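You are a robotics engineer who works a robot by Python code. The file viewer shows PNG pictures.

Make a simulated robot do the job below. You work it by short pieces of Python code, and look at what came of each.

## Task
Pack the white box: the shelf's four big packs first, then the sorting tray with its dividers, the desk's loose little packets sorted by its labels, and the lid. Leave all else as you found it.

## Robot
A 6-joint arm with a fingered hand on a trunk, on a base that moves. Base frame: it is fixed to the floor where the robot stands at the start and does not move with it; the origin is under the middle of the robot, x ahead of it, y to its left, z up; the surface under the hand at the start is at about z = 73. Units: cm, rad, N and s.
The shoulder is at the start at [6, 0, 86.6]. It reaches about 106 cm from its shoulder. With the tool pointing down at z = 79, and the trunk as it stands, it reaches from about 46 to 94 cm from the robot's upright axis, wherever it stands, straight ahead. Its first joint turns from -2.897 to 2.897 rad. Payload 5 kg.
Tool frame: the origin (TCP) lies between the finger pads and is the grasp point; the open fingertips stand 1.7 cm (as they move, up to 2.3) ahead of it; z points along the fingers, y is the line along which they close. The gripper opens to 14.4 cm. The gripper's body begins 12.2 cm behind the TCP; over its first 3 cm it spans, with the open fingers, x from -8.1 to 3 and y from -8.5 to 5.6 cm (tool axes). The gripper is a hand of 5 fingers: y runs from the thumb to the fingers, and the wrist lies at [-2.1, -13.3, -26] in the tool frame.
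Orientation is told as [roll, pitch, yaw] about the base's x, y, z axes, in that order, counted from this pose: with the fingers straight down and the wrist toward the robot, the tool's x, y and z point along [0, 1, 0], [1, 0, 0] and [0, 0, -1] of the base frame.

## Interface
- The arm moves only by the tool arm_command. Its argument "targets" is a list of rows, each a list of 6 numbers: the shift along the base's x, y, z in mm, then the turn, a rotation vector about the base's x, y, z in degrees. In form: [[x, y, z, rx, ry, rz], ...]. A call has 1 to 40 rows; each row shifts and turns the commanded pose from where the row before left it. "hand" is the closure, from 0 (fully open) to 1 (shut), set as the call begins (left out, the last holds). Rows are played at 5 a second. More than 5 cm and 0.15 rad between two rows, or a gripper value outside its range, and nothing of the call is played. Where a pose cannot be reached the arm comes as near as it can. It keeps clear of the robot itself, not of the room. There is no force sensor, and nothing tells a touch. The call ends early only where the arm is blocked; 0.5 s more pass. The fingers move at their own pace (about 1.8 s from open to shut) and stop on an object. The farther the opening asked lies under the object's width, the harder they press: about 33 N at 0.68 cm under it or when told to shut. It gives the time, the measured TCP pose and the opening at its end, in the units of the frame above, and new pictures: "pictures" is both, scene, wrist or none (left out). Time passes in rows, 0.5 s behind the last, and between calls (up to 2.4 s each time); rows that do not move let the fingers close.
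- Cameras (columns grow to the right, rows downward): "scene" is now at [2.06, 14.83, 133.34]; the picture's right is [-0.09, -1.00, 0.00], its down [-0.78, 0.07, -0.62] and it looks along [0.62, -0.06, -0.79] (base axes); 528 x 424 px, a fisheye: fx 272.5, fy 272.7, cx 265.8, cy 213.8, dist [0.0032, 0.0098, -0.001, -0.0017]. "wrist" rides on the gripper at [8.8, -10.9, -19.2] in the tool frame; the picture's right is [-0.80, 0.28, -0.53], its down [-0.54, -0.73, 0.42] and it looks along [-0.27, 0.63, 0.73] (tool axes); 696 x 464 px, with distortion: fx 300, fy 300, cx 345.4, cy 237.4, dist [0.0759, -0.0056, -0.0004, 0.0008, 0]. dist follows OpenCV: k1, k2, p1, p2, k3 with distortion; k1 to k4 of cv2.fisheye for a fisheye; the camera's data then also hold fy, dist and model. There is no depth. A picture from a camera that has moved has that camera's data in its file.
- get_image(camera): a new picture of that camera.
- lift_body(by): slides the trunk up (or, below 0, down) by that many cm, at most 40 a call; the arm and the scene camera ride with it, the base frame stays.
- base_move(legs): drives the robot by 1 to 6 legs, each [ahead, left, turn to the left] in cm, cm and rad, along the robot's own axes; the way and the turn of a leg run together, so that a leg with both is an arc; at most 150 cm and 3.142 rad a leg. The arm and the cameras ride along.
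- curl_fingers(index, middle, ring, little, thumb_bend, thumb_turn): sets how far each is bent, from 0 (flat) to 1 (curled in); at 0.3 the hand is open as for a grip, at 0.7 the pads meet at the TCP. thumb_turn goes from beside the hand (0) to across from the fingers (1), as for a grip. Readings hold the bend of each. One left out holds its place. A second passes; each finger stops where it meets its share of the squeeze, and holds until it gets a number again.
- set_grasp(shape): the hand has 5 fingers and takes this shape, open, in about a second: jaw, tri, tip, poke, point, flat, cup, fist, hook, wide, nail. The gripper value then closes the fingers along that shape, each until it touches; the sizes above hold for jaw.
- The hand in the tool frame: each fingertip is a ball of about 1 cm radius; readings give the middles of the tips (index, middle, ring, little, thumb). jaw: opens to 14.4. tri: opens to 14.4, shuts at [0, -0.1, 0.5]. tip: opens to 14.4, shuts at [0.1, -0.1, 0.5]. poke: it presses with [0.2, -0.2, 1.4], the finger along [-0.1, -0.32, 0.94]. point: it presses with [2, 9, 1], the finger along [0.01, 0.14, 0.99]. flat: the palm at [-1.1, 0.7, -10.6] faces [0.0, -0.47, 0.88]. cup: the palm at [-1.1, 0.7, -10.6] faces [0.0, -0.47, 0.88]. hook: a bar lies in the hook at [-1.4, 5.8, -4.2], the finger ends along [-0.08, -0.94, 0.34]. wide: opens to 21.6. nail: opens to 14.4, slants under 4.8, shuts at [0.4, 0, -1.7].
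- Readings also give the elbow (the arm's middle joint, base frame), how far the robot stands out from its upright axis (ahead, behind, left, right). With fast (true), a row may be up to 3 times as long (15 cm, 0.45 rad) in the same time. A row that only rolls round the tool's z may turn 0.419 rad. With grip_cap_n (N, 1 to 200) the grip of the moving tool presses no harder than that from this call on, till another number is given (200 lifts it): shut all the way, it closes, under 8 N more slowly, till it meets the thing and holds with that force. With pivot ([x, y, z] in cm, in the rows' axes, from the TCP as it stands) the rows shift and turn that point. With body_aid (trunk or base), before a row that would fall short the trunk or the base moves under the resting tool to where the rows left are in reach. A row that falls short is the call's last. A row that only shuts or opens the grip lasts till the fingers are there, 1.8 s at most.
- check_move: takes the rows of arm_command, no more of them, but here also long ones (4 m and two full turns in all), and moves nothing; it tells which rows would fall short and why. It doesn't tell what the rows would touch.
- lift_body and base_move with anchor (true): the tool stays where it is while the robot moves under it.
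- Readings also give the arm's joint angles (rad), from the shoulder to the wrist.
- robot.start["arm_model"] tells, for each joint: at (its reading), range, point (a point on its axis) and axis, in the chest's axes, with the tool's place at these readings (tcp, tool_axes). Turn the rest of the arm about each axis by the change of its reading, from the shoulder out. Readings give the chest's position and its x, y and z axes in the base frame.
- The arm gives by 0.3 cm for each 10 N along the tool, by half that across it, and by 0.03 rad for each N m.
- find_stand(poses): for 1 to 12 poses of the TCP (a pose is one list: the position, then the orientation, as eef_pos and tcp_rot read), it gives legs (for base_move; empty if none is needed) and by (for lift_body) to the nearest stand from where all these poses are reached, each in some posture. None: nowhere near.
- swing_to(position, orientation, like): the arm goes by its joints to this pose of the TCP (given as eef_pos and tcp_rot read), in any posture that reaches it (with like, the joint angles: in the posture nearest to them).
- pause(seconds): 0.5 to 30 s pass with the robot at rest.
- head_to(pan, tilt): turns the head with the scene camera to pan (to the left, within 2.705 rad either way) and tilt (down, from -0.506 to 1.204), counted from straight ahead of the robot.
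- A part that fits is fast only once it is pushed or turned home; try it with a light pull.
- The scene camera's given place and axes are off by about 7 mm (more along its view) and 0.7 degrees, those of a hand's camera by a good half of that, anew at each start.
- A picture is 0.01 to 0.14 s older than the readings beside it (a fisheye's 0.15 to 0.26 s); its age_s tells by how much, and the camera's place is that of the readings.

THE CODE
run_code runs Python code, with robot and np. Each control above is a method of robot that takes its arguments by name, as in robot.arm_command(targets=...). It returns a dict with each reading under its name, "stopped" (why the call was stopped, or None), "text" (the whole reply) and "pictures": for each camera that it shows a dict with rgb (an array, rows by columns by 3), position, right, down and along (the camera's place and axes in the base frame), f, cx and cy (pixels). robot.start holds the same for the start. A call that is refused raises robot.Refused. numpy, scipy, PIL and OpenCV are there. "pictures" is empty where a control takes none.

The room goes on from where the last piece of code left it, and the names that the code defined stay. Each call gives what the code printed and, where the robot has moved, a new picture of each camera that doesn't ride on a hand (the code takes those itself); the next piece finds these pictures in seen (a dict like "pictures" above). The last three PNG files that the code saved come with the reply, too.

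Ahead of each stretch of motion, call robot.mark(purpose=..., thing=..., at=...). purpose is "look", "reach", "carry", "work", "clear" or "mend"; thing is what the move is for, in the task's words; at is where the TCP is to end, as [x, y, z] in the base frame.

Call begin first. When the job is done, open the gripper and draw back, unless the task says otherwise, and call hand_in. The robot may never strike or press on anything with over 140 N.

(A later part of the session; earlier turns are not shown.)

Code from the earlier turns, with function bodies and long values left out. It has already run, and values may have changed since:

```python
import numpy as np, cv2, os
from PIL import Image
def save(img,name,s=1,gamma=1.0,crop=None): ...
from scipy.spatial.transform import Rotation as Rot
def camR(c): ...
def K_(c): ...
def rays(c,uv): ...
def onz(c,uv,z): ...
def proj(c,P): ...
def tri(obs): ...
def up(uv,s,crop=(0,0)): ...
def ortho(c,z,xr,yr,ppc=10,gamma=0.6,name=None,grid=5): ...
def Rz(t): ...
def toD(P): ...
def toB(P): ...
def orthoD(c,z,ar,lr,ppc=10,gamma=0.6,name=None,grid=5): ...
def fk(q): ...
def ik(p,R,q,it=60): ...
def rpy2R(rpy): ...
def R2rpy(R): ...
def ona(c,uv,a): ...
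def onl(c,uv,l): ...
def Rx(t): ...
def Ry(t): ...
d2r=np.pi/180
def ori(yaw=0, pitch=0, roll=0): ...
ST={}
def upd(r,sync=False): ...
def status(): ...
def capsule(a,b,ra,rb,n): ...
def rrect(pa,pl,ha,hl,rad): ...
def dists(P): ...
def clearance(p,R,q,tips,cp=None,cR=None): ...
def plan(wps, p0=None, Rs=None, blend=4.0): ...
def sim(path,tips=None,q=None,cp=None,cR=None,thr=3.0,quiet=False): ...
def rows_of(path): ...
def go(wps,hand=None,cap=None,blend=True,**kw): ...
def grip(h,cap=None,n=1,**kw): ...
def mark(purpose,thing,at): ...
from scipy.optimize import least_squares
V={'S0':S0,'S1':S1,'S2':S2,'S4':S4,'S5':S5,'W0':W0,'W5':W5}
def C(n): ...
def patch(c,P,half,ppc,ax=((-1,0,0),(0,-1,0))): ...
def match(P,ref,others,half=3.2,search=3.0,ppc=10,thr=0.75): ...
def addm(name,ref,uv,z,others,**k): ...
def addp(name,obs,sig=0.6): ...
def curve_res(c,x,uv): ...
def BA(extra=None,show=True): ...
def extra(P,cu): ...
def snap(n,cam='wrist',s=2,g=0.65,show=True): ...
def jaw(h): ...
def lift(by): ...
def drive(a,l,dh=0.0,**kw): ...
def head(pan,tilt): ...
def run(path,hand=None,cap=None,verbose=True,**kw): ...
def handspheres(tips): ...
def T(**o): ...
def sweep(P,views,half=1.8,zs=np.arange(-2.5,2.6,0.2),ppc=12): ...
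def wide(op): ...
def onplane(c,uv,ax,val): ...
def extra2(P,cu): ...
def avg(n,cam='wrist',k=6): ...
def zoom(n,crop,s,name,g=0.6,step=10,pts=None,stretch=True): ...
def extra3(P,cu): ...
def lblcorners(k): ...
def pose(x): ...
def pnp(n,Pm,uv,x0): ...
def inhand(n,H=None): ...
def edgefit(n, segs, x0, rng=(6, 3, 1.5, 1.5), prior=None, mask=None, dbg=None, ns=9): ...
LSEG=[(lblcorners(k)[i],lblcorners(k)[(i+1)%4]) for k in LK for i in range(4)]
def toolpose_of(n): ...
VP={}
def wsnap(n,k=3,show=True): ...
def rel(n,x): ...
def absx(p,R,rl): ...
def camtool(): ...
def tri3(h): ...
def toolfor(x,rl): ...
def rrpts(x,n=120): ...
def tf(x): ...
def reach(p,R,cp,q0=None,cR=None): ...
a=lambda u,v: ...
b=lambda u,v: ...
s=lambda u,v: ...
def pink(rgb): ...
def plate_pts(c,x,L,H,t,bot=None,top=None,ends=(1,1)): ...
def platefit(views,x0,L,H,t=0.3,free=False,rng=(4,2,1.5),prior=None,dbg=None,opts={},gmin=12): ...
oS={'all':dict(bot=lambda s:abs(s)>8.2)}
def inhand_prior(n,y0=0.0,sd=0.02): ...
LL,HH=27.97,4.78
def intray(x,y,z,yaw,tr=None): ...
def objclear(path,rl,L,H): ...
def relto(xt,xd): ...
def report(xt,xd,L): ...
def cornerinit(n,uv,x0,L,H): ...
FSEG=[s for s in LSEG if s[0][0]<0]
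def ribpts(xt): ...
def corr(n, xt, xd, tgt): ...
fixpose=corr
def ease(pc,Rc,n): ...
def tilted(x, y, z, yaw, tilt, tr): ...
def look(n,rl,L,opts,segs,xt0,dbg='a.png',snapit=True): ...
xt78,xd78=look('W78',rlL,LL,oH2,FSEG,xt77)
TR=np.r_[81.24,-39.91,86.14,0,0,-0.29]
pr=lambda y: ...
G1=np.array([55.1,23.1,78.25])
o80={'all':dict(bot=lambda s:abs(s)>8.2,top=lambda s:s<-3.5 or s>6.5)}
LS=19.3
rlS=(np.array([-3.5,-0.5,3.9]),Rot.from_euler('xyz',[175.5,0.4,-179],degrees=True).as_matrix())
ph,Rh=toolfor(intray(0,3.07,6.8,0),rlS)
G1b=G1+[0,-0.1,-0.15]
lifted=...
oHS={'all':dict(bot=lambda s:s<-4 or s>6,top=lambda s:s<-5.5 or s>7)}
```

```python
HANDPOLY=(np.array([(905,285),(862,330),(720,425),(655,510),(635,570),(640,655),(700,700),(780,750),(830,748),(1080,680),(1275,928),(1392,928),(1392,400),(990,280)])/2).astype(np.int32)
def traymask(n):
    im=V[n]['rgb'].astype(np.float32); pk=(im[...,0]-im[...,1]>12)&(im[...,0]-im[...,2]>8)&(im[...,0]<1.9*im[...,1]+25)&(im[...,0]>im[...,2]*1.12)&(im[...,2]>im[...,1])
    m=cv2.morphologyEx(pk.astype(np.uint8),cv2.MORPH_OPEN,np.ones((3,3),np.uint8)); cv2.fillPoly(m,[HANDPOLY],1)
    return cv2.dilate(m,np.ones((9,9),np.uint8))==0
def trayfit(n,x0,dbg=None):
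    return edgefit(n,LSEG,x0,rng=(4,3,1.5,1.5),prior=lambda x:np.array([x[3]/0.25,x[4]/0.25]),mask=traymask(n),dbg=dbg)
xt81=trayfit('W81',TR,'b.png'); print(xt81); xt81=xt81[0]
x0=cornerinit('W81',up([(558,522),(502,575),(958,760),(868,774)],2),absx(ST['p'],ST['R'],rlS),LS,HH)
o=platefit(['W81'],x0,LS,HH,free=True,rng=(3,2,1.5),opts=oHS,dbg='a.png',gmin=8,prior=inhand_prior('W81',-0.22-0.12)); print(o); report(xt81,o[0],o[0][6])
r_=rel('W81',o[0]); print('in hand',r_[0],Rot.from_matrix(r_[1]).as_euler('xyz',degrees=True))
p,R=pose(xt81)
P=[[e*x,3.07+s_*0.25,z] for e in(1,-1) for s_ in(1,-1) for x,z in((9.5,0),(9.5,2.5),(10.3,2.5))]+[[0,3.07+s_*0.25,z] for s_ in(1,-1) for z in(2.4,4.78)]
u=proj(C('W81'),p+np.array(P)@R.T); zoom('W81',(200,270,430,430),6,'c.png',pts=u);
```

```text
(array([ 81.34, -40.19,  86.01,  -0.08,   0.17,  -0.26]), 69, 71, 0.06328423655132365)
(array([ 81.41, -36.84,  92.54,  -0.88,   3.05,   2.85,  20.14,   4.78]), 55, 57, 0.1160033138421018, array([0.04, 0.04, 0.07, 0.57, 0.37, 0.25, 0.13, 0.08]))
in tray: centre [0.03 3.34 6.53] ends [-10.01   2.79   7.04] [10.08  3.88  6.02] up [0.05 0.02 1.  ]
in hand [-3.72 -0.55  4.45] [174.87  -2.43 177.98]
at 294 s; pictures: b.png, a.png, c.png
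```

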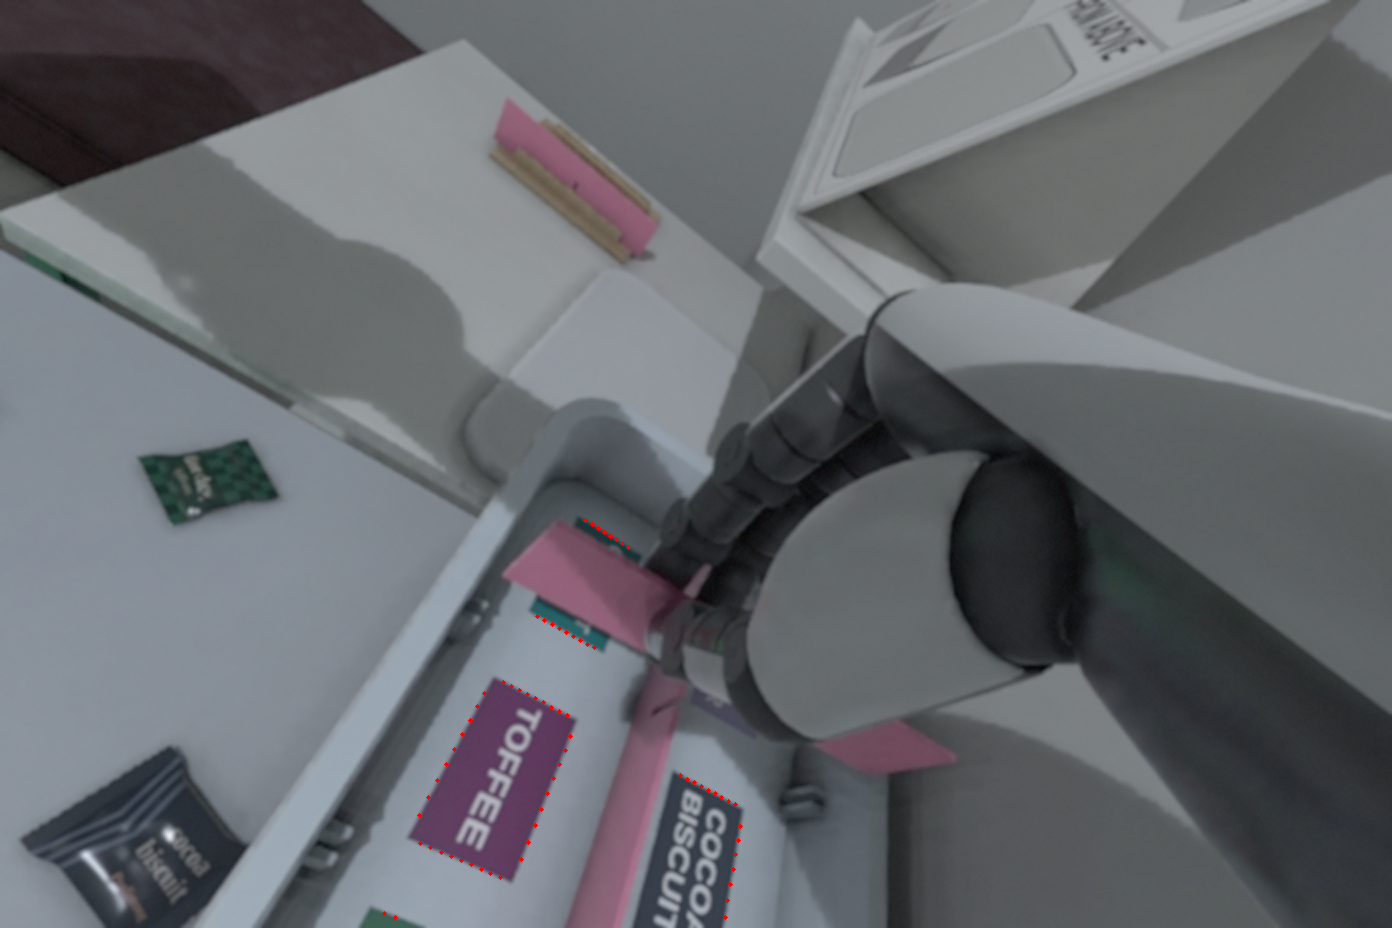

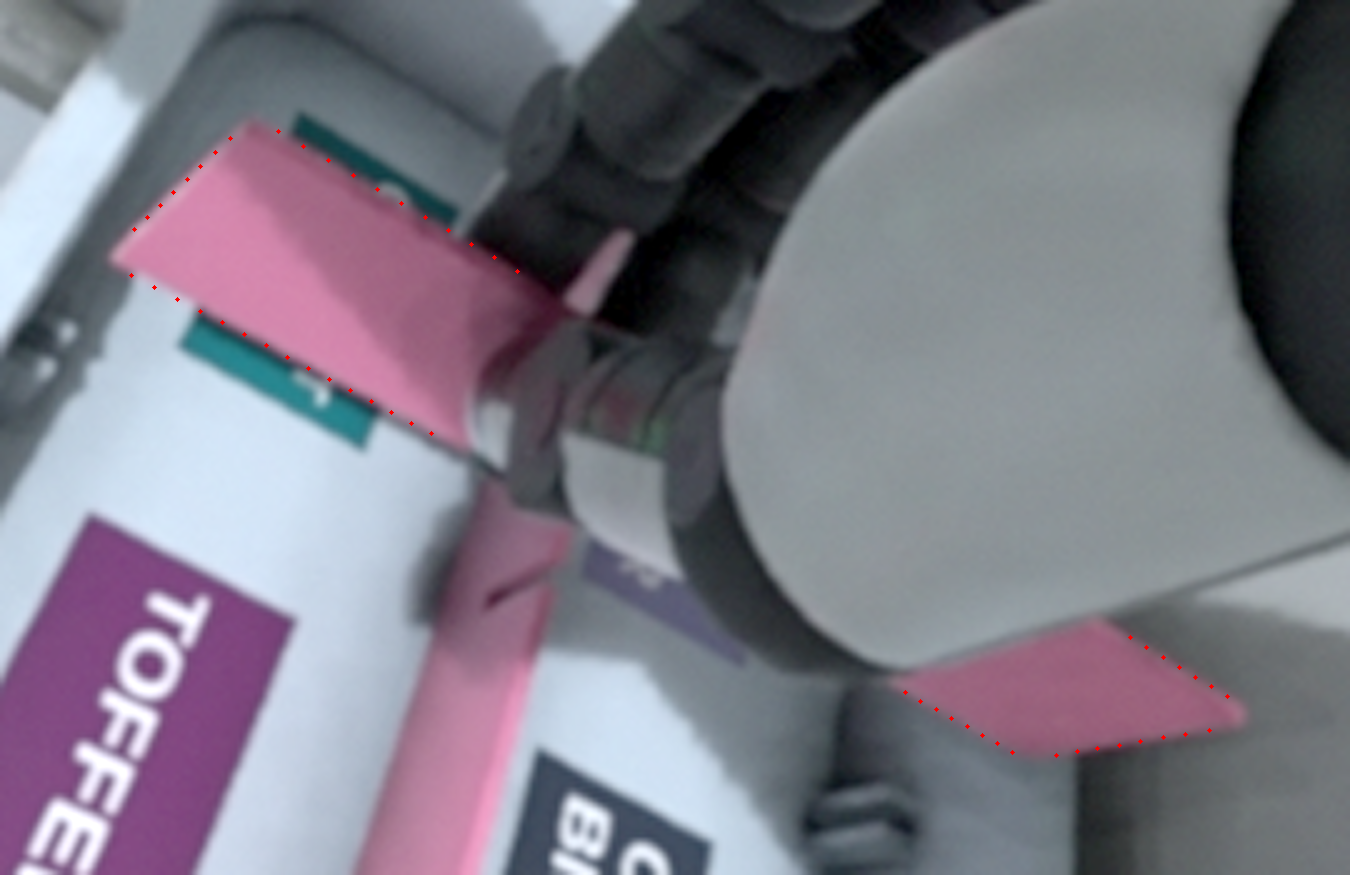

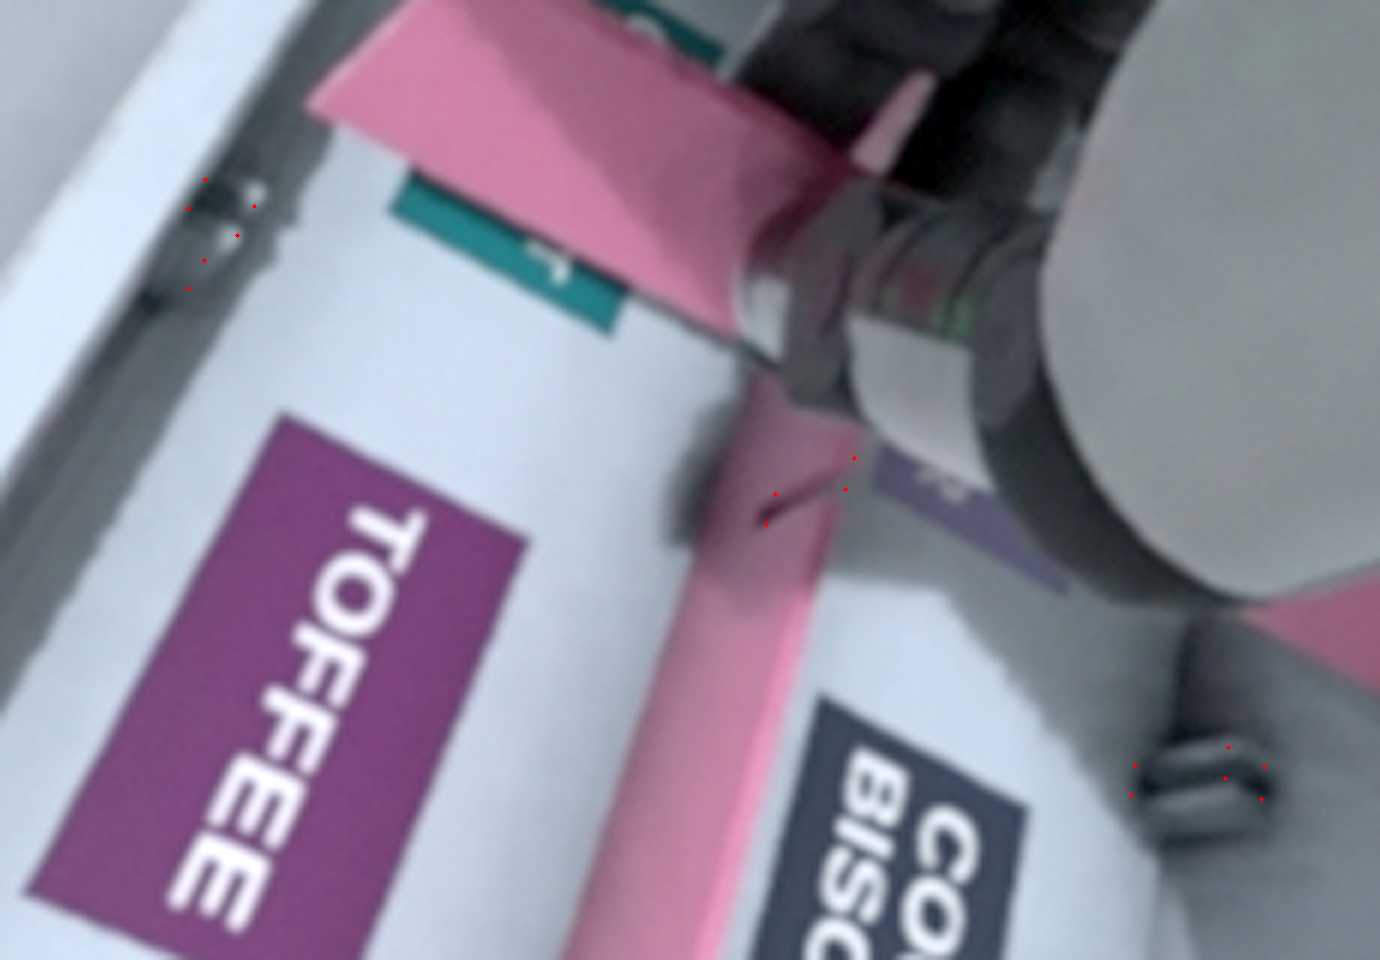

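```python
for n in ('W64','W65'):
    o=platefit([n],[58.8,27.2,74.3,-3,0,-2.5],28.05,HH,free=True,rng=(8,6,4,2,1.5),opts={'all':dict(bot=lambda s:s<-8.6 or s>10,top=lambda s:s<-3.9 or s>10.5)},prior=lambda y:np.array([y[4]/0.15,(y[6]-28.05)/0.005]),gmin=8); print(n,'long',o)
    z0=o[0][2]
    for nm,l_ in(('d1',22.8),('d2',18.4)):
        o2=platefit([n],[58.6,l_,z0,-3,0,-2.5],19.6,HH,free=True,rng=(8,6,4,2,1.5),opts=oS,prior=lambda y:np.array([y[4]/0.15,(y[2]-z0)/0.005]),gmin=8); print('   ',nm,o2)
o=platefit(['W80'],[58.3,18.24,74.37,0,0,-3.2],19.4,HH,free=True,opts=oS,rng=(5,3,1.5),prior=lambda y:np.array([y[4]/0.3,(y[6]-19.6)/0.005])); print(o)
o=platefit(['W80'],[58.5,22.66,74.4,4,0,-3.2],19.4,HH,free=True,opts=o80,rng=(5,3,1.5),prior=lambda y:np.array([y[4]/0.3,(y[6]-19.6)/0.005])); print(o)
```

```text
W64 long (array([58.84, 27.45, 74.23, -3.02,  0.08, -2.35, 28.05,  4.71]), 50, 50, 0.0722807843908151, array([0.01, 0.02, 0.06, 0.43, 0.13, 0.09, 0.  , 0.06]))
    d1 (array([58.71, 23.  , 74.23, -3.15,  0.08, -2.31, 19.82,  4.7 ]), 73, 73, 0.09667648857769619, array([0.03, 0.01, 0.  , 0.41, 0.14, 0.06, 0.06, 0.08]))
    d2 (array([58.45, 18.52, 74.23, -3.99,  0.  , -2.26, 19.62,  4.35]), 47, 47, 0.04546705881405147, array([1.5 , 0.06, 0.  , 1.19, 0.15, 0.04, 3.  , 0.49]))
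W65 long (array([58.9 , 27.09, 74.31, -2.27,  0.16, -3.14, 28.05,  4.68]), 56, 56, 0.08267545814488483, array([0.01, 0.02, 0.05, 0.42, 0.13, 0.07, 0.  , 0.06]))
    d1 (array([58.73, 22.72, 74.31,  2.85,  0.03, -3.1 , 19.83,  4.56]), 73, 73, 0.05889806008847348, array([0.04, 0.01, 0.  , 0.4 , 0.13, 0.04, 0.09, 0.12]))
    d2 (array([58.36, 18.27, 74.31, -3.91, -0.  , -2.92, 19.6 ,  4.69]), 11, 12, 0.21467693572659133, array([1.5 , 0.15, 0.  , 1.9 , 0.15, 0.86, 3.  , 3.  ]))
(array([58.42, 18.25, 74.31, -0.28, -0.07, -3.1 , 19.6 ,  4.64]), 73, 73, 0.09476558036372885, array([0.02, 0.03, 0.11, 0.38, 0.25, 0.08, 0.  , 0.11]))
(array([58.63, 22.71, 74.32,  3.4 ,  0.08, -3.1 , 19.6 ,  4.68]), 45, 45, 0.06625163356181839, array([0.03, 0.04, 0.11, 0.47, 0.25, 0.13, 0.  , 0.1 ]))
at 294 s; pictures: none, as the robot has not moved
```

```python
LS=19.8; HH=4.72
oHS={'all':dict(bot=lambda s:s<-4.5 or s>6,top=lambda s:s<-5.8 or s>7)}
o=platefit(['W81'],x0,LS,HH,rng=(5,3,2,1.5),opts=oHS,gmin=8); print(o); xd81=o[0]; report(xt81,xd81,LS)
rlS=rel('W81',xd81); print('in hand',rlS[0],Rot.from_matrix(rlS[1]).as_euler('xyz',degrees=True))
def look2(n,rl,xt0,opts=None,dbg='a.png'):
    opts=opts or oHS
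    wsnap(n,show=False); x0=absx(*VP[n],rl); best=None
    for dy in (0,3,-3,6,-6):
        p,R=pose(x0); tc=VP[n][0]; x=np.r_[tc+Rz(dy*d2r)@(p-tc),Rot.from_matrix(Rz(dy*d2r)@R).as_rotvec()/d2r]
        pri=lambda y:np.r_[(y[:3]-x[:3])/1.0,(y[3:6]-x[3:6])/5]
        try: o=platefit([n],x,LS,HH,rng=(6,4,2,1.5),opts=opts,gmin=8,prior=pri)
        except Exception as ex: continue
        if best is None or o[1]>best[1]: best=o
    xd=platefit([n],best[0][:6],LS,HH,rng=(2,1.5),opts=opts,gmin=8,dbg=dbg)
    xt=trayfit(n,xt0); print(xd[:4]); print(xt); report(xt[0],xd[0],LS)
    r_=rel(n,xd[0]); print('in hand',r_[0],Rot.from_matrix(r_[1]).as_euler('xyz',degrees=True))
    return xt[0],xd[0]
pc,Rc=fixpose('W81',xt81,xd81,tilted(0,3.08,5.2,0,0,xt81))
path=ease(pc,Rc,5); sim(path,tips=tri3(1))
run(path)
xt82,xd82=look2('W82',rlS,xt81)
zoom('W82',(200,240,490,430),5,'b.png');
```

```text
(array([ 81.21, -37.03,  92.89,  -0.74,   3.02,   2.83,  19.8 ,   4.72]), 52, 54, 0.12123572679512018, array([0.03, 0.04, 0.07, 0.18, 0.28, 0.17, 0.  , 0.  ]))
in tray: centre [-0.17  3.14  6.89] ends [-10.04   2.61   7.38] [9.7  3.67 6.39] up [0.05 0.01 1.  ]
in hand [-3.51 -0.72  4.09] [175.    -2.39 177.99]
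rows 5 ikerr 0.00 qend [ 0.07  0.86  0.84  0.04  2.02 -2.6 ] margin [2.8  1.08 0.56 2.72 0.58 0.34] maxdq 0.07 min|q6| 2.02
   close: []
t 296.4 stopped None | cmd [ 77.76 -36.61  95.03] meas-cmd [-0.18 -0.16  0.09] fk-cmd [-0.22 -0.14  0.14] rot err deg [-0.08  0.3   0.27]
  open 0.03 tri bend [0.7, 0.7, 1.0, 1.0, 0.69, 1.0] tips [[1.2, 0.83, 0.61], [-1.3, 0.94, 0.57], [-3.51, -0.64, -9.29], [-5.26, -0.69, -10.0], [-0.04, -1.25, 0.35]]
  q [0.068, 0.864, 0.0, 0.84, 0.028, 2.03, -2.601] chest [  6.21 -25.98 101.59] head -0.003
(array([ 81.48, -37.01,  91.15,  -0.08,  -0.85,  -0.32,  19.8 ,   4.72]), 53, 54, 0.10272768007918293)
(array([ 81.39, -40.19,  86.1 ,  -0.16,   0.19,  -0.19]), 61, 61, 0.09702709632479767)
in tray: centre [0.07 3.17 5.06] ends [-9.83  3.19  4.88] [9.96 3.15 5.24] up [-0.02 -0.    1.  ]
in hand [-3.75 -0.46  4.1 ] [174.89  -1.53 178.35]
at 296 s; pictures: scene, a.png, b.png
```

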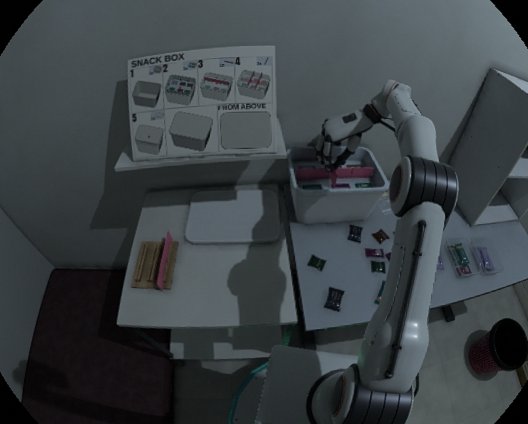

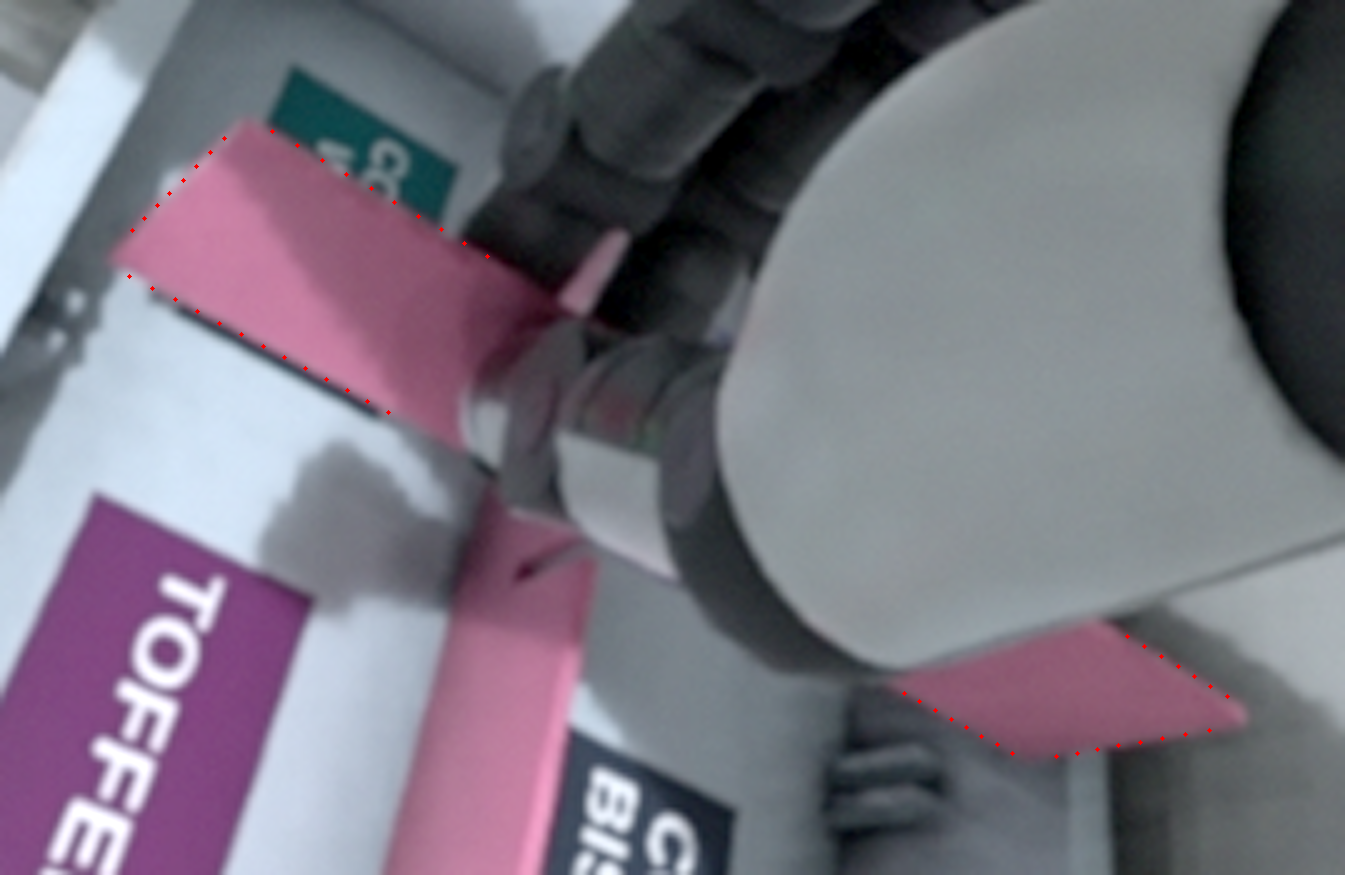

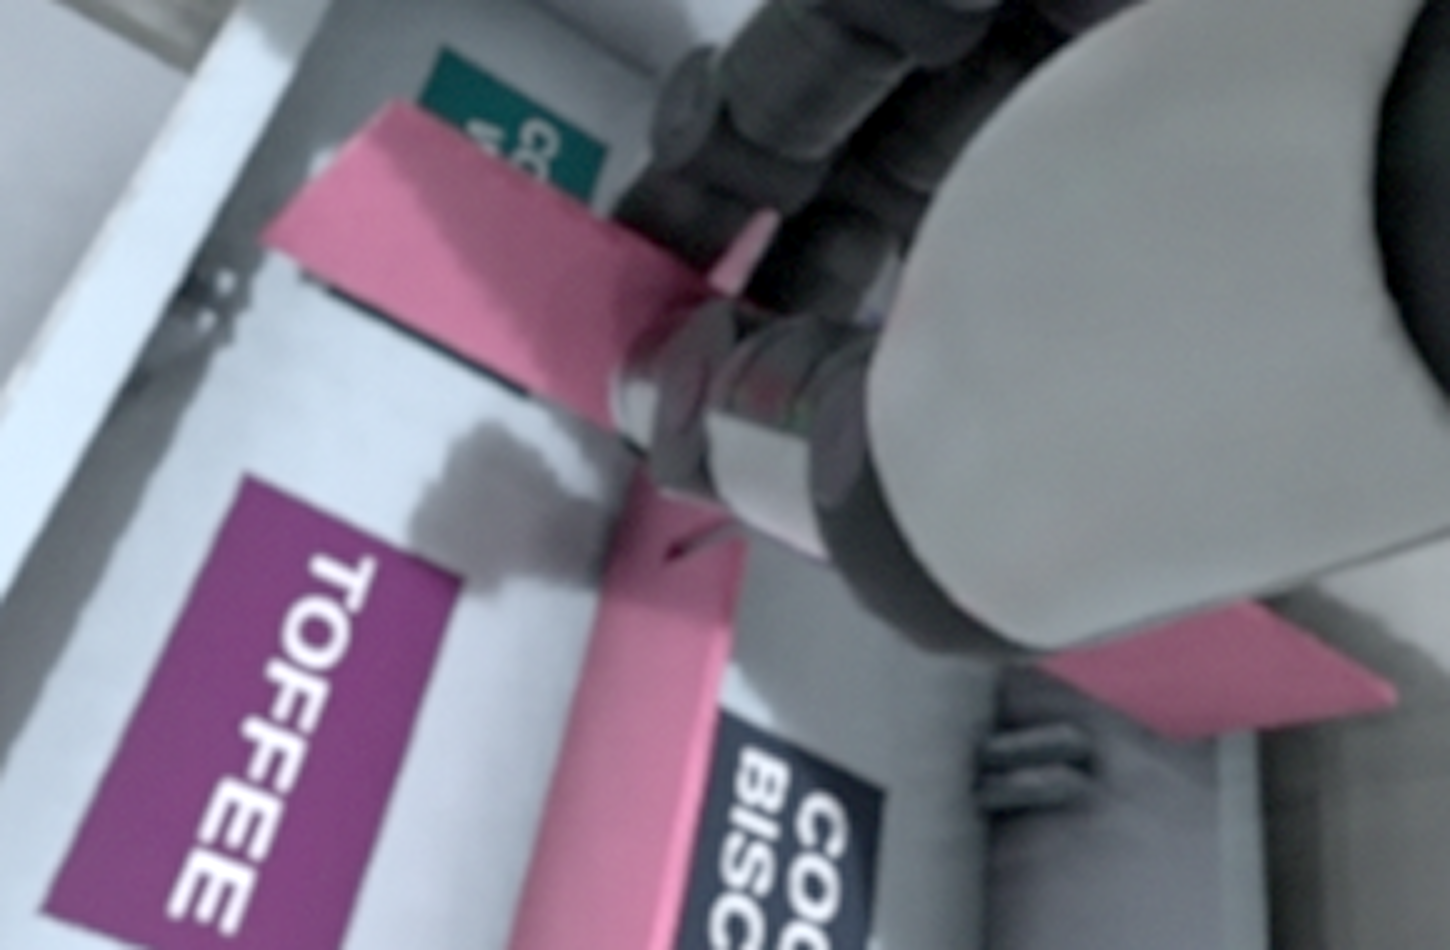

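```python
rlS=rel('W82',xd82)
pc,Rc=fixpose('W82',xt82,xd82,tilted(0.0,3.1,3.05,0,0.4,xt82))
p0=ST['pc'].copy()
path=[(np.r_[pc[:2],p0[2]+(pc[2]-p0[2])*s_],Rc) for s_ in (0.1,0.35,0.65,0.9,1.0)]
run(path)
xt83,xd83=look2('W83',rlS,xt82)
zoom('W83',(200,240,490,430),5,'b.png');
```

```text
t 297.6 stopped None | cmd [ 77.73 -36.69  93.07] meas-cmd [-0.06 -0.02  0.19] fk-cmd [-0.18 -0.15  0.29] rot err deg [-0.04  0.12  0.01]
  open 0.14 tri bend [0.7, 0.7, 1.0, 1.0, 0.69, 1.0] tips [[1.32, 0.7, 0.48], [-1.28, 0.81, 0.55], [-3.51, -0.64, -9.29], [-5.26, -0.69, -10.0], [0.2, -1.1, 0.33]]
  q [0.068, 0.88, 0.0, 0.857, 0.04, 2.0, -2.601] chest [  6.18 -25.97 101.6 ] head -0.003
Traceback (most recent call last):
  File "code123", line 7, in <module>
    xt83,xd83=look2('W83',rlS,xt82)
              ~~~~~^^^^^^^^^^^^^^^^
  File "code122", line 15, in look2
    xd=platefit([n],best[0][:6],LS,HH,rng=(2,1.5),opts=opts,gmin=8,dbg=dbg)
  File "code93", line 47, in platefit
    zoom(views[0],(x0_,y0_,x1_,y1_),max(2,int(1400/(x1_-x0_))),dbg,pts=u)
    ~~~~^^^^^^^^^^^^^^^^^^^^^^^^^^^^^^^^^^^^^^^^^^^^^^^^^^^^^^^^^^^^^^^^^
  File "code63", line 8, in zoom
    im=cv2.resize(im,None,fx=s,fy=s,interpolation=cv2.INTER_CUBIC).clip(0,255)
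       ~~~~~~~~~~^^^^^^^^^^^^^^^^^^^^^^^^^^^^^^^^^^^^^^^^^^^^^^^^^
cv2.error: OpenCV(4.12.0) /io/opencv/modules/imgproc/src/resize.cpp:4208: error: (-215:Assertion failed) !ssize.empty() in function 'resize'
at 298 s; pictures: scene
```

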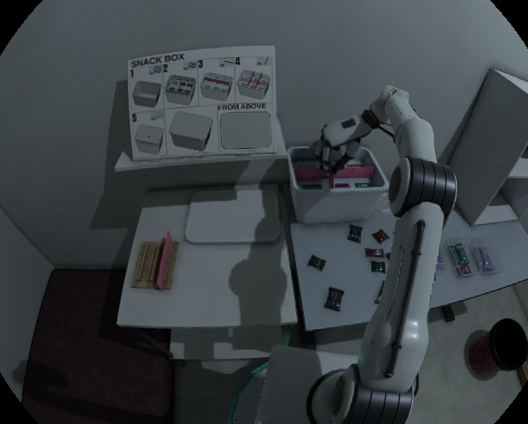

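```python
zoom('W83',(200,230,510,430),4,'a.png'); snap('S83','scene',show=False); zoom('S83',(280,120,400,230),9,'b.png');
```

```text
at 298 s; pictures: a.png, b.png
```

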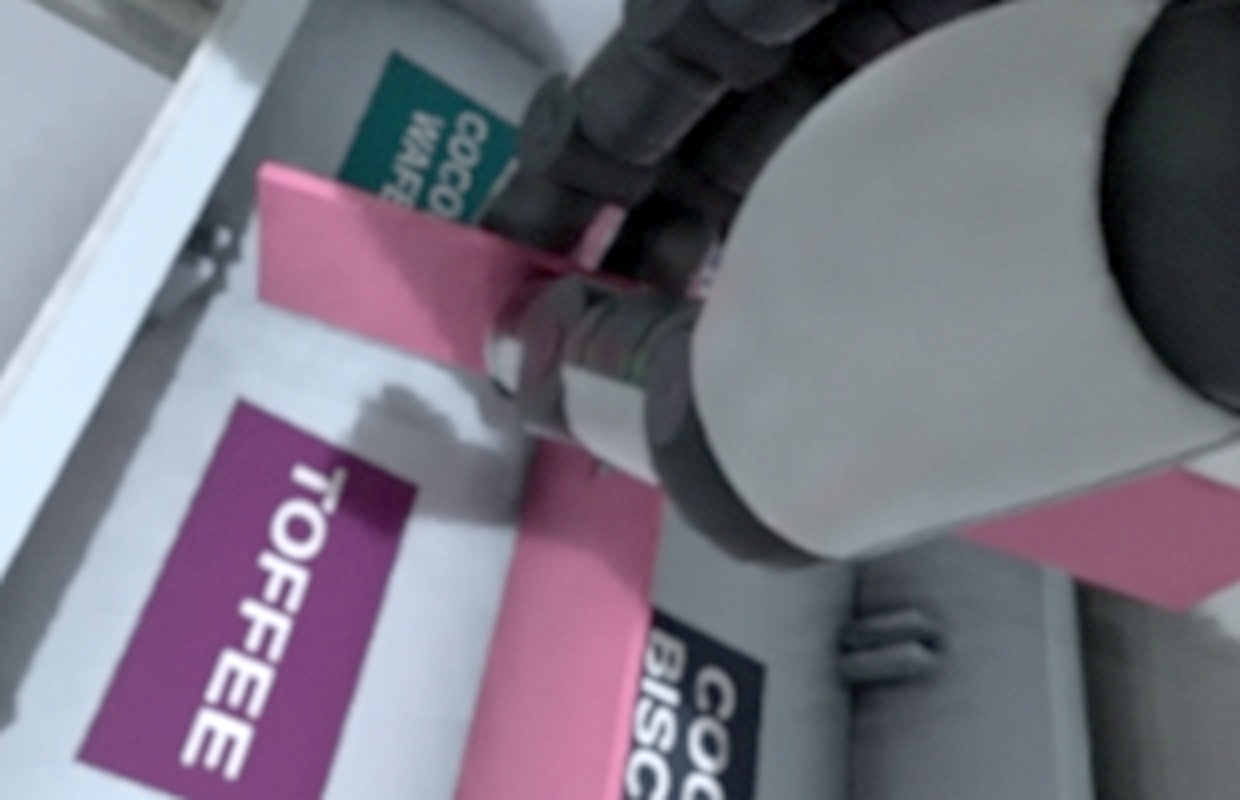

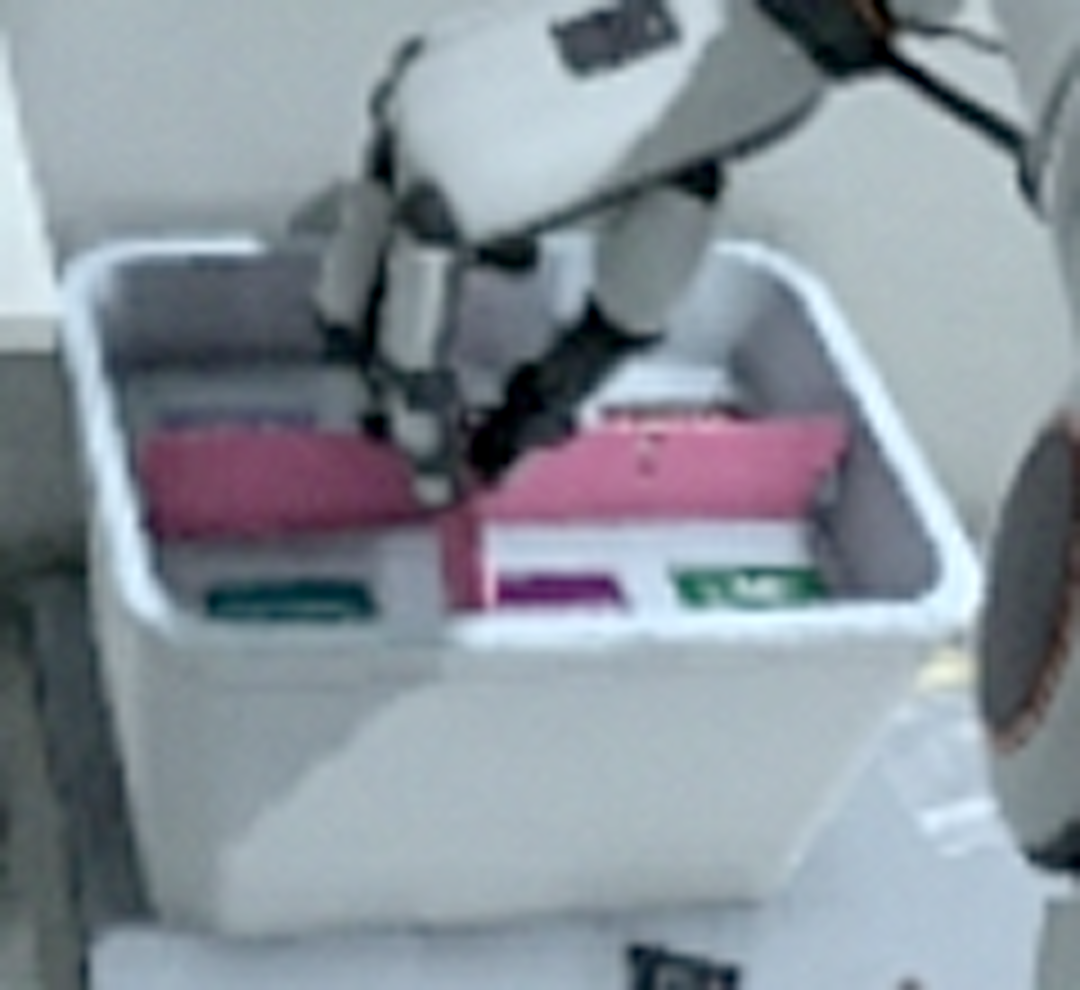

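```python
zoom('W83',(420,320,560,420),8,'b.png');
def cornerinit2(n,Pm,uv,x0):
    c=C(n)
    def f(x):
        p,R=pose(x); return np.r_[(proj(c,p+np.array(Pm)@R.T)-uv).ravel(),inhand_prior(n,-0.4,0.2)(x)]
    return least_squares(f,x0).x
x0=absx(*VP['W83'],rlS); x0[4]-=25; x0[2]+=1.5
x0=cornerinit2('W83',[[-LS/2,0,HH],[-LS/2,0,0],[LS/2,0,0]],up([(262,165),(258,297),(1183,612)],4,(200,230)),x0); print(x0)
o=platefit(['W83'],x0,LS,HH,rng=(4,3,2,1.5),opts={'all':dict(bot=lambda s:s<-4.5 or s>5.5,top=lambda s:s<-5.8 or s>7)},gmin=8,dbg='a.png'); print(o); xd83=o[0]
xt83=trayfit('W83',xt82); print(xt83); xt83=xt83[0]; report(xt83,xd83,LS)
r_=rel('W83',xd83); print('in hand',r_[0],Rot.from_matrix(r_[1]).as_euler('xyz',degrees=True))
```

```text
[ 82.3  -37.22  91.57  -0.58 -23.89  -2.22]
(array([ 82.35, -37.08,  91.47,   0.36, -23.48,  -1.65,  19.8 ,   4.72]), 55, 56, 0.09689337263647227, array([0.01, 0.02, 0.03, 0.12, 0.32, 0.19, 0.  , 0.  ]))
(array([ 81.39, -40.2 ,  86.19,  -0.07,   0.17,  -0.43]), 61, 61, 0.10584794979757003)
in tray: centre [0.93 3.12 5.28] ends [-8.14  3.35  1.31] [9.99 2.9  9.25] up [-0.4  -0.    0.92]
in hand [-4.63 -0.35  1.91] [175.33  21.58 177.61]
at 298 s; pictures: b.png, a.png
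```

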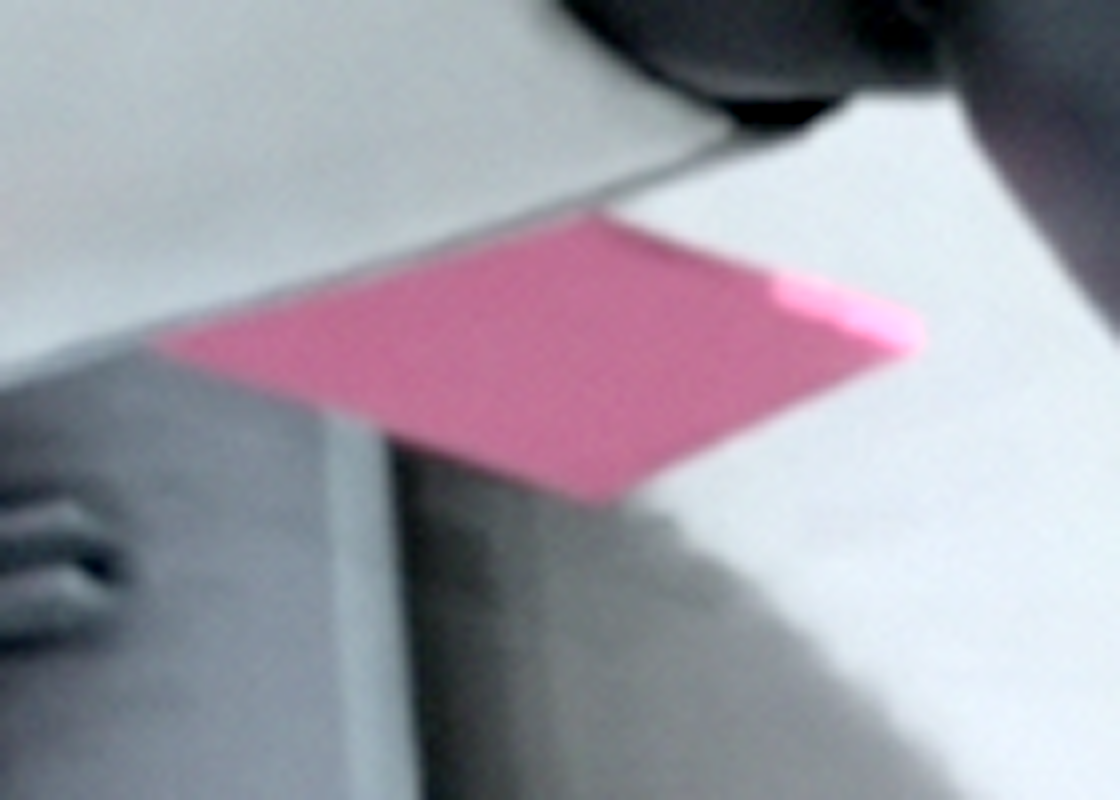

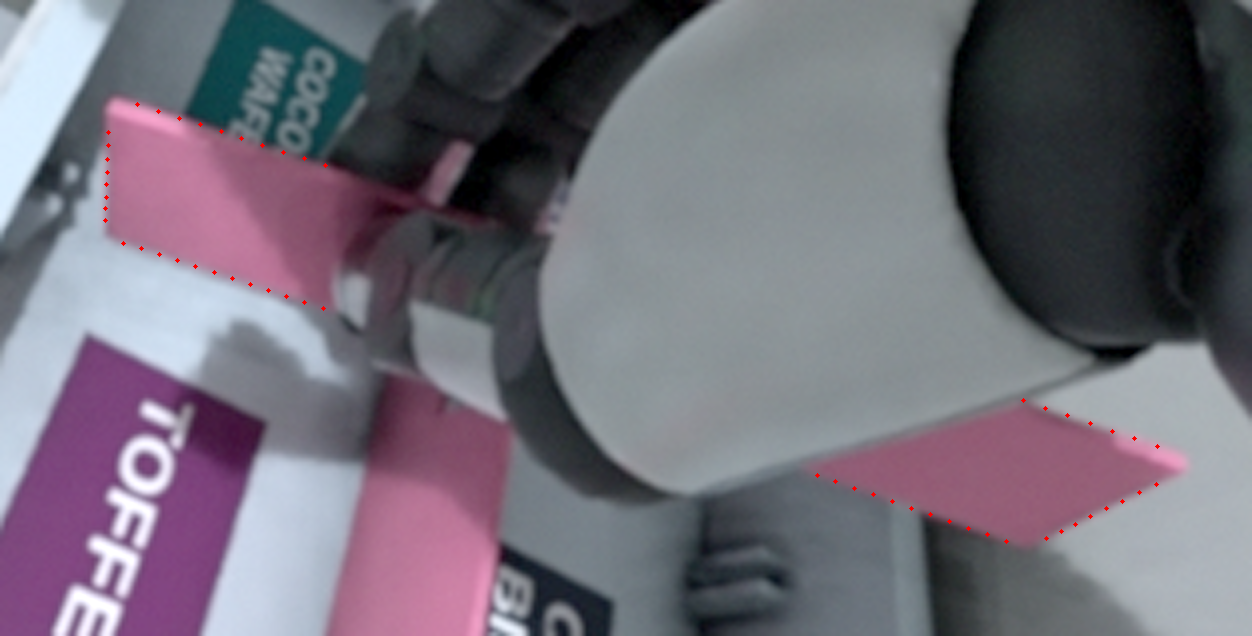

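```python
def face(n,xt,xplane,yr,zr,ppc=80):
    p,R=pose(xt); ys=np.arange(yr[1],yr[0],-1/ppc); zs=np.arange(zr[1],zr[0],-1/ppc); Z,Y=np.meshgrid(zs,ys,indexing='ij')
    uv=proj(C(n),p+np.c_[np.full(Z.size,xplane),Y.ravel(),Z.ravel()]@R.T).astype(np.float32).reshape(len(zs),len(ys),2)
    im=cv2.remap(V[n]['rgb'],uv[...,0],uv[...,1],cv2.INTER_CUBIC).astype(np.float32); im=(im/255)**0.6; lo,hi=np.percentile(im,[0.5,99.5]); im=np.ascontiguousarray(((im-lo)/(hi-lo)).clip(0,1)*255).astype(np.uint8)
    for y in np.arange(np.ceil(yr[0]*2)/2,yr[1],0.5):
        u=int((yr[1]-y)*ppc); cv2.line(im,(u,0),(u,14),(255,255,0),1); cv2.line(im,(u,im.shape[0]-60),(u,im.shape[0]),(255,255,0),1)
        if y==round(y): cv2.putText(im,'%g'%y,(u+2,28),0,0.5,(255,255,0),1)
    for z in np.arange(np.ceil(zr[0]),zr[1],1):
        v=int((zr[1]-z)*ppc); cv2.line(im,(0,v),(14,v),(255,255,0),1); cv2.putText(im,'%g'%z,(16,v),0,0.5,(255,255,0),1)
    cv2.putText(im,n,(im.shape[1]-60,im.shape[0]-70),0,0.6,(0,255,255),1)
    return im
xt79=edgefit('W79',FSEG,TR,rng=(4,3,1.5,1.5),prior=lambda x:np.array([x[3]/0.25,x[4]/0.25]))[0]; print(xt79)
ims=[face(n,xt,-0.15,(1,5.5),(0,6)) for n,xt in(('W78',xt78),('W79',xt79),('W81',xt81),('W82',xt82))]
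Image.fromarray(np.hstack(ims)).save('a.png')
ims=[face(n,xt,-0.15,yr,(0,6)) for n,xt,yr in(('W78',xt78,(11,16)),('W79',xt79,(11,16)),('W78',xt78,(-16,-11)))]
Image.fromarray(np.hstack(ims)).save('b.png')
for n,xt in(('W81',xt81),('W82',xt82),('W83',xt83)):
    p,R=pose(xt); print(n,'camera in tray',R.T@(C(n)['position']-p))
    x0=intray(0,0,0,-90,xt)
    pri=lambda y:np.r_[(R.T@(y[:3]-p))[1:]/[0.01,0.03],(R.T@pose(y)[1][:,0])[2]/0.001]
    o=platefit([n],x0,28.05,HH,rng=(5,3,2,1.5),opts={'all':dict(bot=lambda s:-1<s<12,top=lambda s:-1<s<12,ends=(0,0))},gmin=8,prior=pri); print(o[1:4]); report(xt,o[0],28.05)
```

```text
[ 81.4  -39.94  86.06  -0.06   0.18  -0.47]
W81 camera in tray [-12.01  -8.7   28.87]
(22, 22, 0.048583633180490915)
in tray: centre [ 0.11 -0.    0.  ] ends [ 0.12 14.02  0.  ] [  0.1  -14.02  -0.  ] up [-0.05  0.    1.  ]
W82 camera in tray [-13.65  -8.4   26.19]
(21, 21, 0.06690254404212007)
in tray: centre [ 0.11  0.   -0.  ] ends [ 0.12 14.02 -0.  ] [  0.09 -14.02   0.  ] up [-0.04  0.    1.  ]
W83 camera in tray [-13.59  -8.46  24.53]
(21, 21, 0.08839907467457235)
in tray: centre [-0.02  0.   -0.  ] ends [-0.03 14.02 -0.  ] [ -0.   -14.02   0.  ] up [0.07 0.   1.  ]
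at 298 s; pictures: a.png, b.png
```

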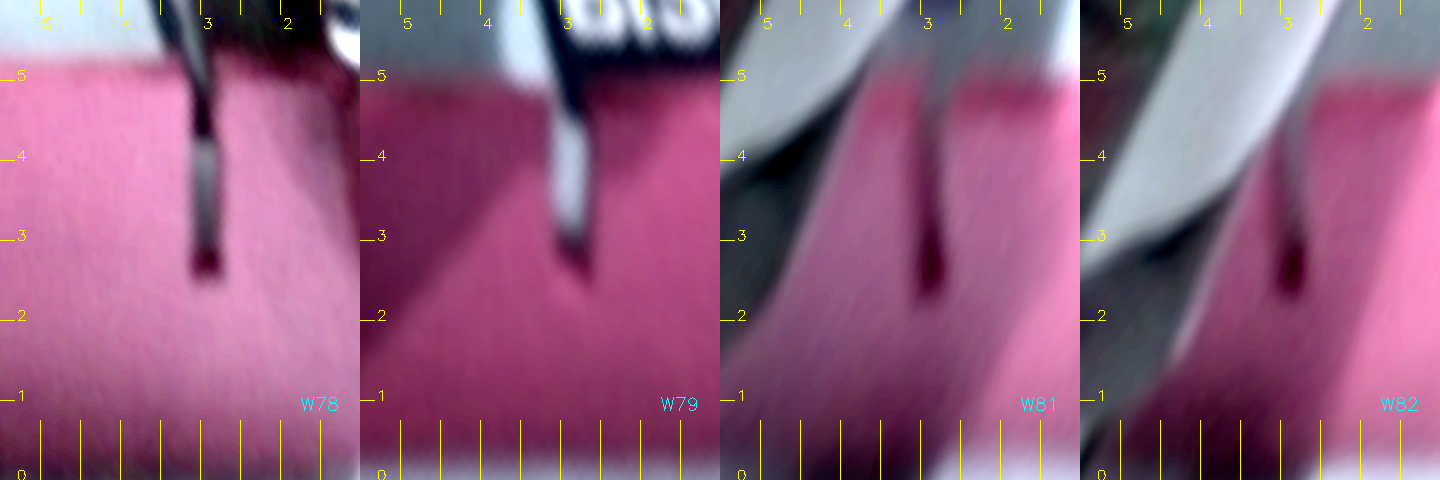

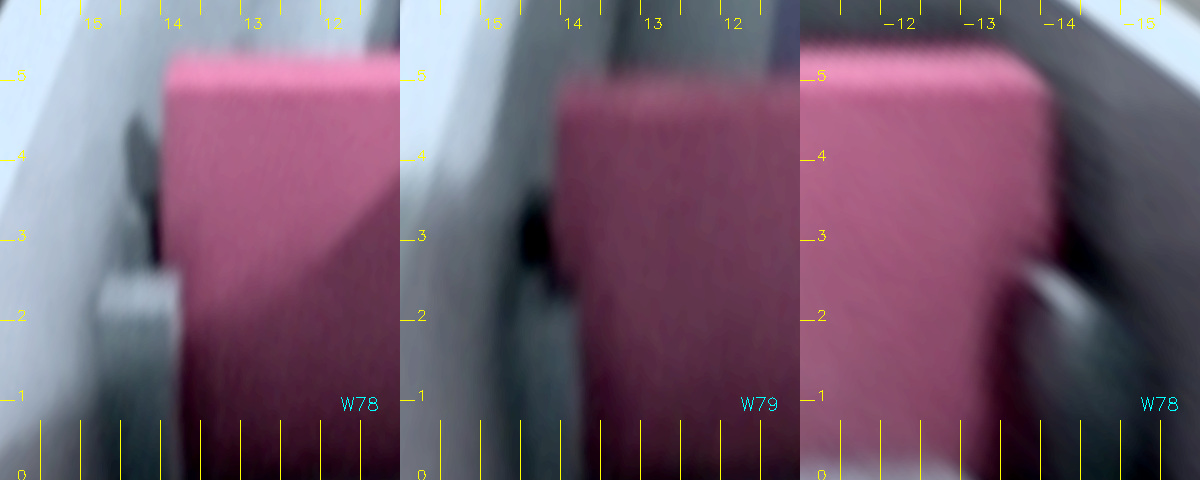

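```python
p,R=pose(xt83); pt_,Rt_=VP['W83']
pin=R.T@(pt_+Rt_@np.array([0,-0.3,0.45])-p); pd,Rd=relto(xt83,xd83); cor=pd-Rd[:,0]*LS/2
print('pinch',pin,'corner',cor,'pinch in plate',Rd.T@(pin-pd))
arm=pin-cor; th=np.arcsin(Rd[2,0]); K=np.array([-11.15,cor[1]-0.2,5.35])
def cmd_for(pn): return ST['pc']+R@(pn-pin)
wps=[(cmd_for(pin+[0,0,3.6]),None,2.0),(cmd_for(np.r_[pin[0]-0.6,pin[1],K[2]+0.6+arm[2]]),None,1.5),(cmd_for(K+arm+[0,0,0.5]),None,1.5)]
path=plan(wps,blend=0)
for f_ in (0,0.2,0.4,0.6,0.8,1.0):
    path.append((cmd_for(K+Ry(f_*(th+0.5*d2r))@arm),ST['Rc']))
print(np.array([q[0] for q in path])); sim(path,tips=tri3(1))
```

```text
pinch [-3.75  3.19  6.59] corner [-8.14  3.35  1.31] pinch in plate [-3.76 -0.01  3.07]
[[ 77.74 -36.69  94.75]
 [ 77.74 -36.69  96.43]
 [ 77.2  -36.68  97.61]
 [ 75.99 -36.77  97.66]
 [ 74.73 -36.86  97.61]
 [ 74.73 -36.86  97.11]
 [ 75.16 -36.87  96.72]
 [ 75.55 -36.87  96.3 ]
 [ 75.91 -36.87  95.84]
 [ 76.22 -36.88  95.36]
 [ 76.5  -36.88  94.85]]
rows 11 ikerr 0.00 qend [ 0.07  0.83  0.91  0.04  2.   -2.61] margin [2.78 1.18 0.75 2.82 0.77 0.38] maxdq 0.09 min|q6| 2.00
   close: []
at 298 s; pictures: none, as the robot has not moved
```

```python
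mark('mend','short divider',path[-1][0])
run(path)
tgt=tilted(K[0]+LS/2,K[1]-0.2,5.35,-2,0,xt83)
rlS=(ST['R'].T@(pose(tgt)[0]-ST['p']),ST['R'].T@pose(tgt)[1])
try: xt84,xd84=look2('W84',rlS,xt83)
except Exception as e: print('fit failed',e)
zoom('W84',(200,230,510,430),4,'b.png');
```

```text
t 300.3 stopped None | cmd [ 76.5  -36.88  94.85] meas-cmd [-0.13  0.03  0.31] fk-cmd [-0.18 -0.08  0.39] rot err deg [ 0.14  0.34 -0.03]
  open 0.0 tri bend [0.7, 0.7, 1.0, 1.0, 0.69, 1.0] tips [[1.21, 0.76, 0.59], [-1.27, 0.93, 0.49], [-3.51, -0.64, -9.29], [-5.26, -0.69, -10.0], [0.03, -1.03, 0.49]]
  q [0.077, 0.827, 0.0, 0.901, 0.026, 2.021, -2.613] chest [  6.21 -25.86 101.56] head -0.003
(array([ 79.82, -37.2 ,  91.1 ,   0.13,   3.69,   0.95,  19.8 ,   4.72]), 53, 53, 0.10973021034951307)
(array([ 81.42, -40.3 ,  86.06,  -0.16,   0.14,  -0.43]), 55, 55, 0.1036622131190464)
in tray: centre [-1.63  3.08  5.05] ends [-11.51   2.84   5.66] [8.25 3.32 4.43] up [ 0.06 -0.    1.  ]
in hand [-3.36 -0.59  4.11] [175.02  -5.5  177.27]
at 300 s; pictures: scene, a.png, b.png
```

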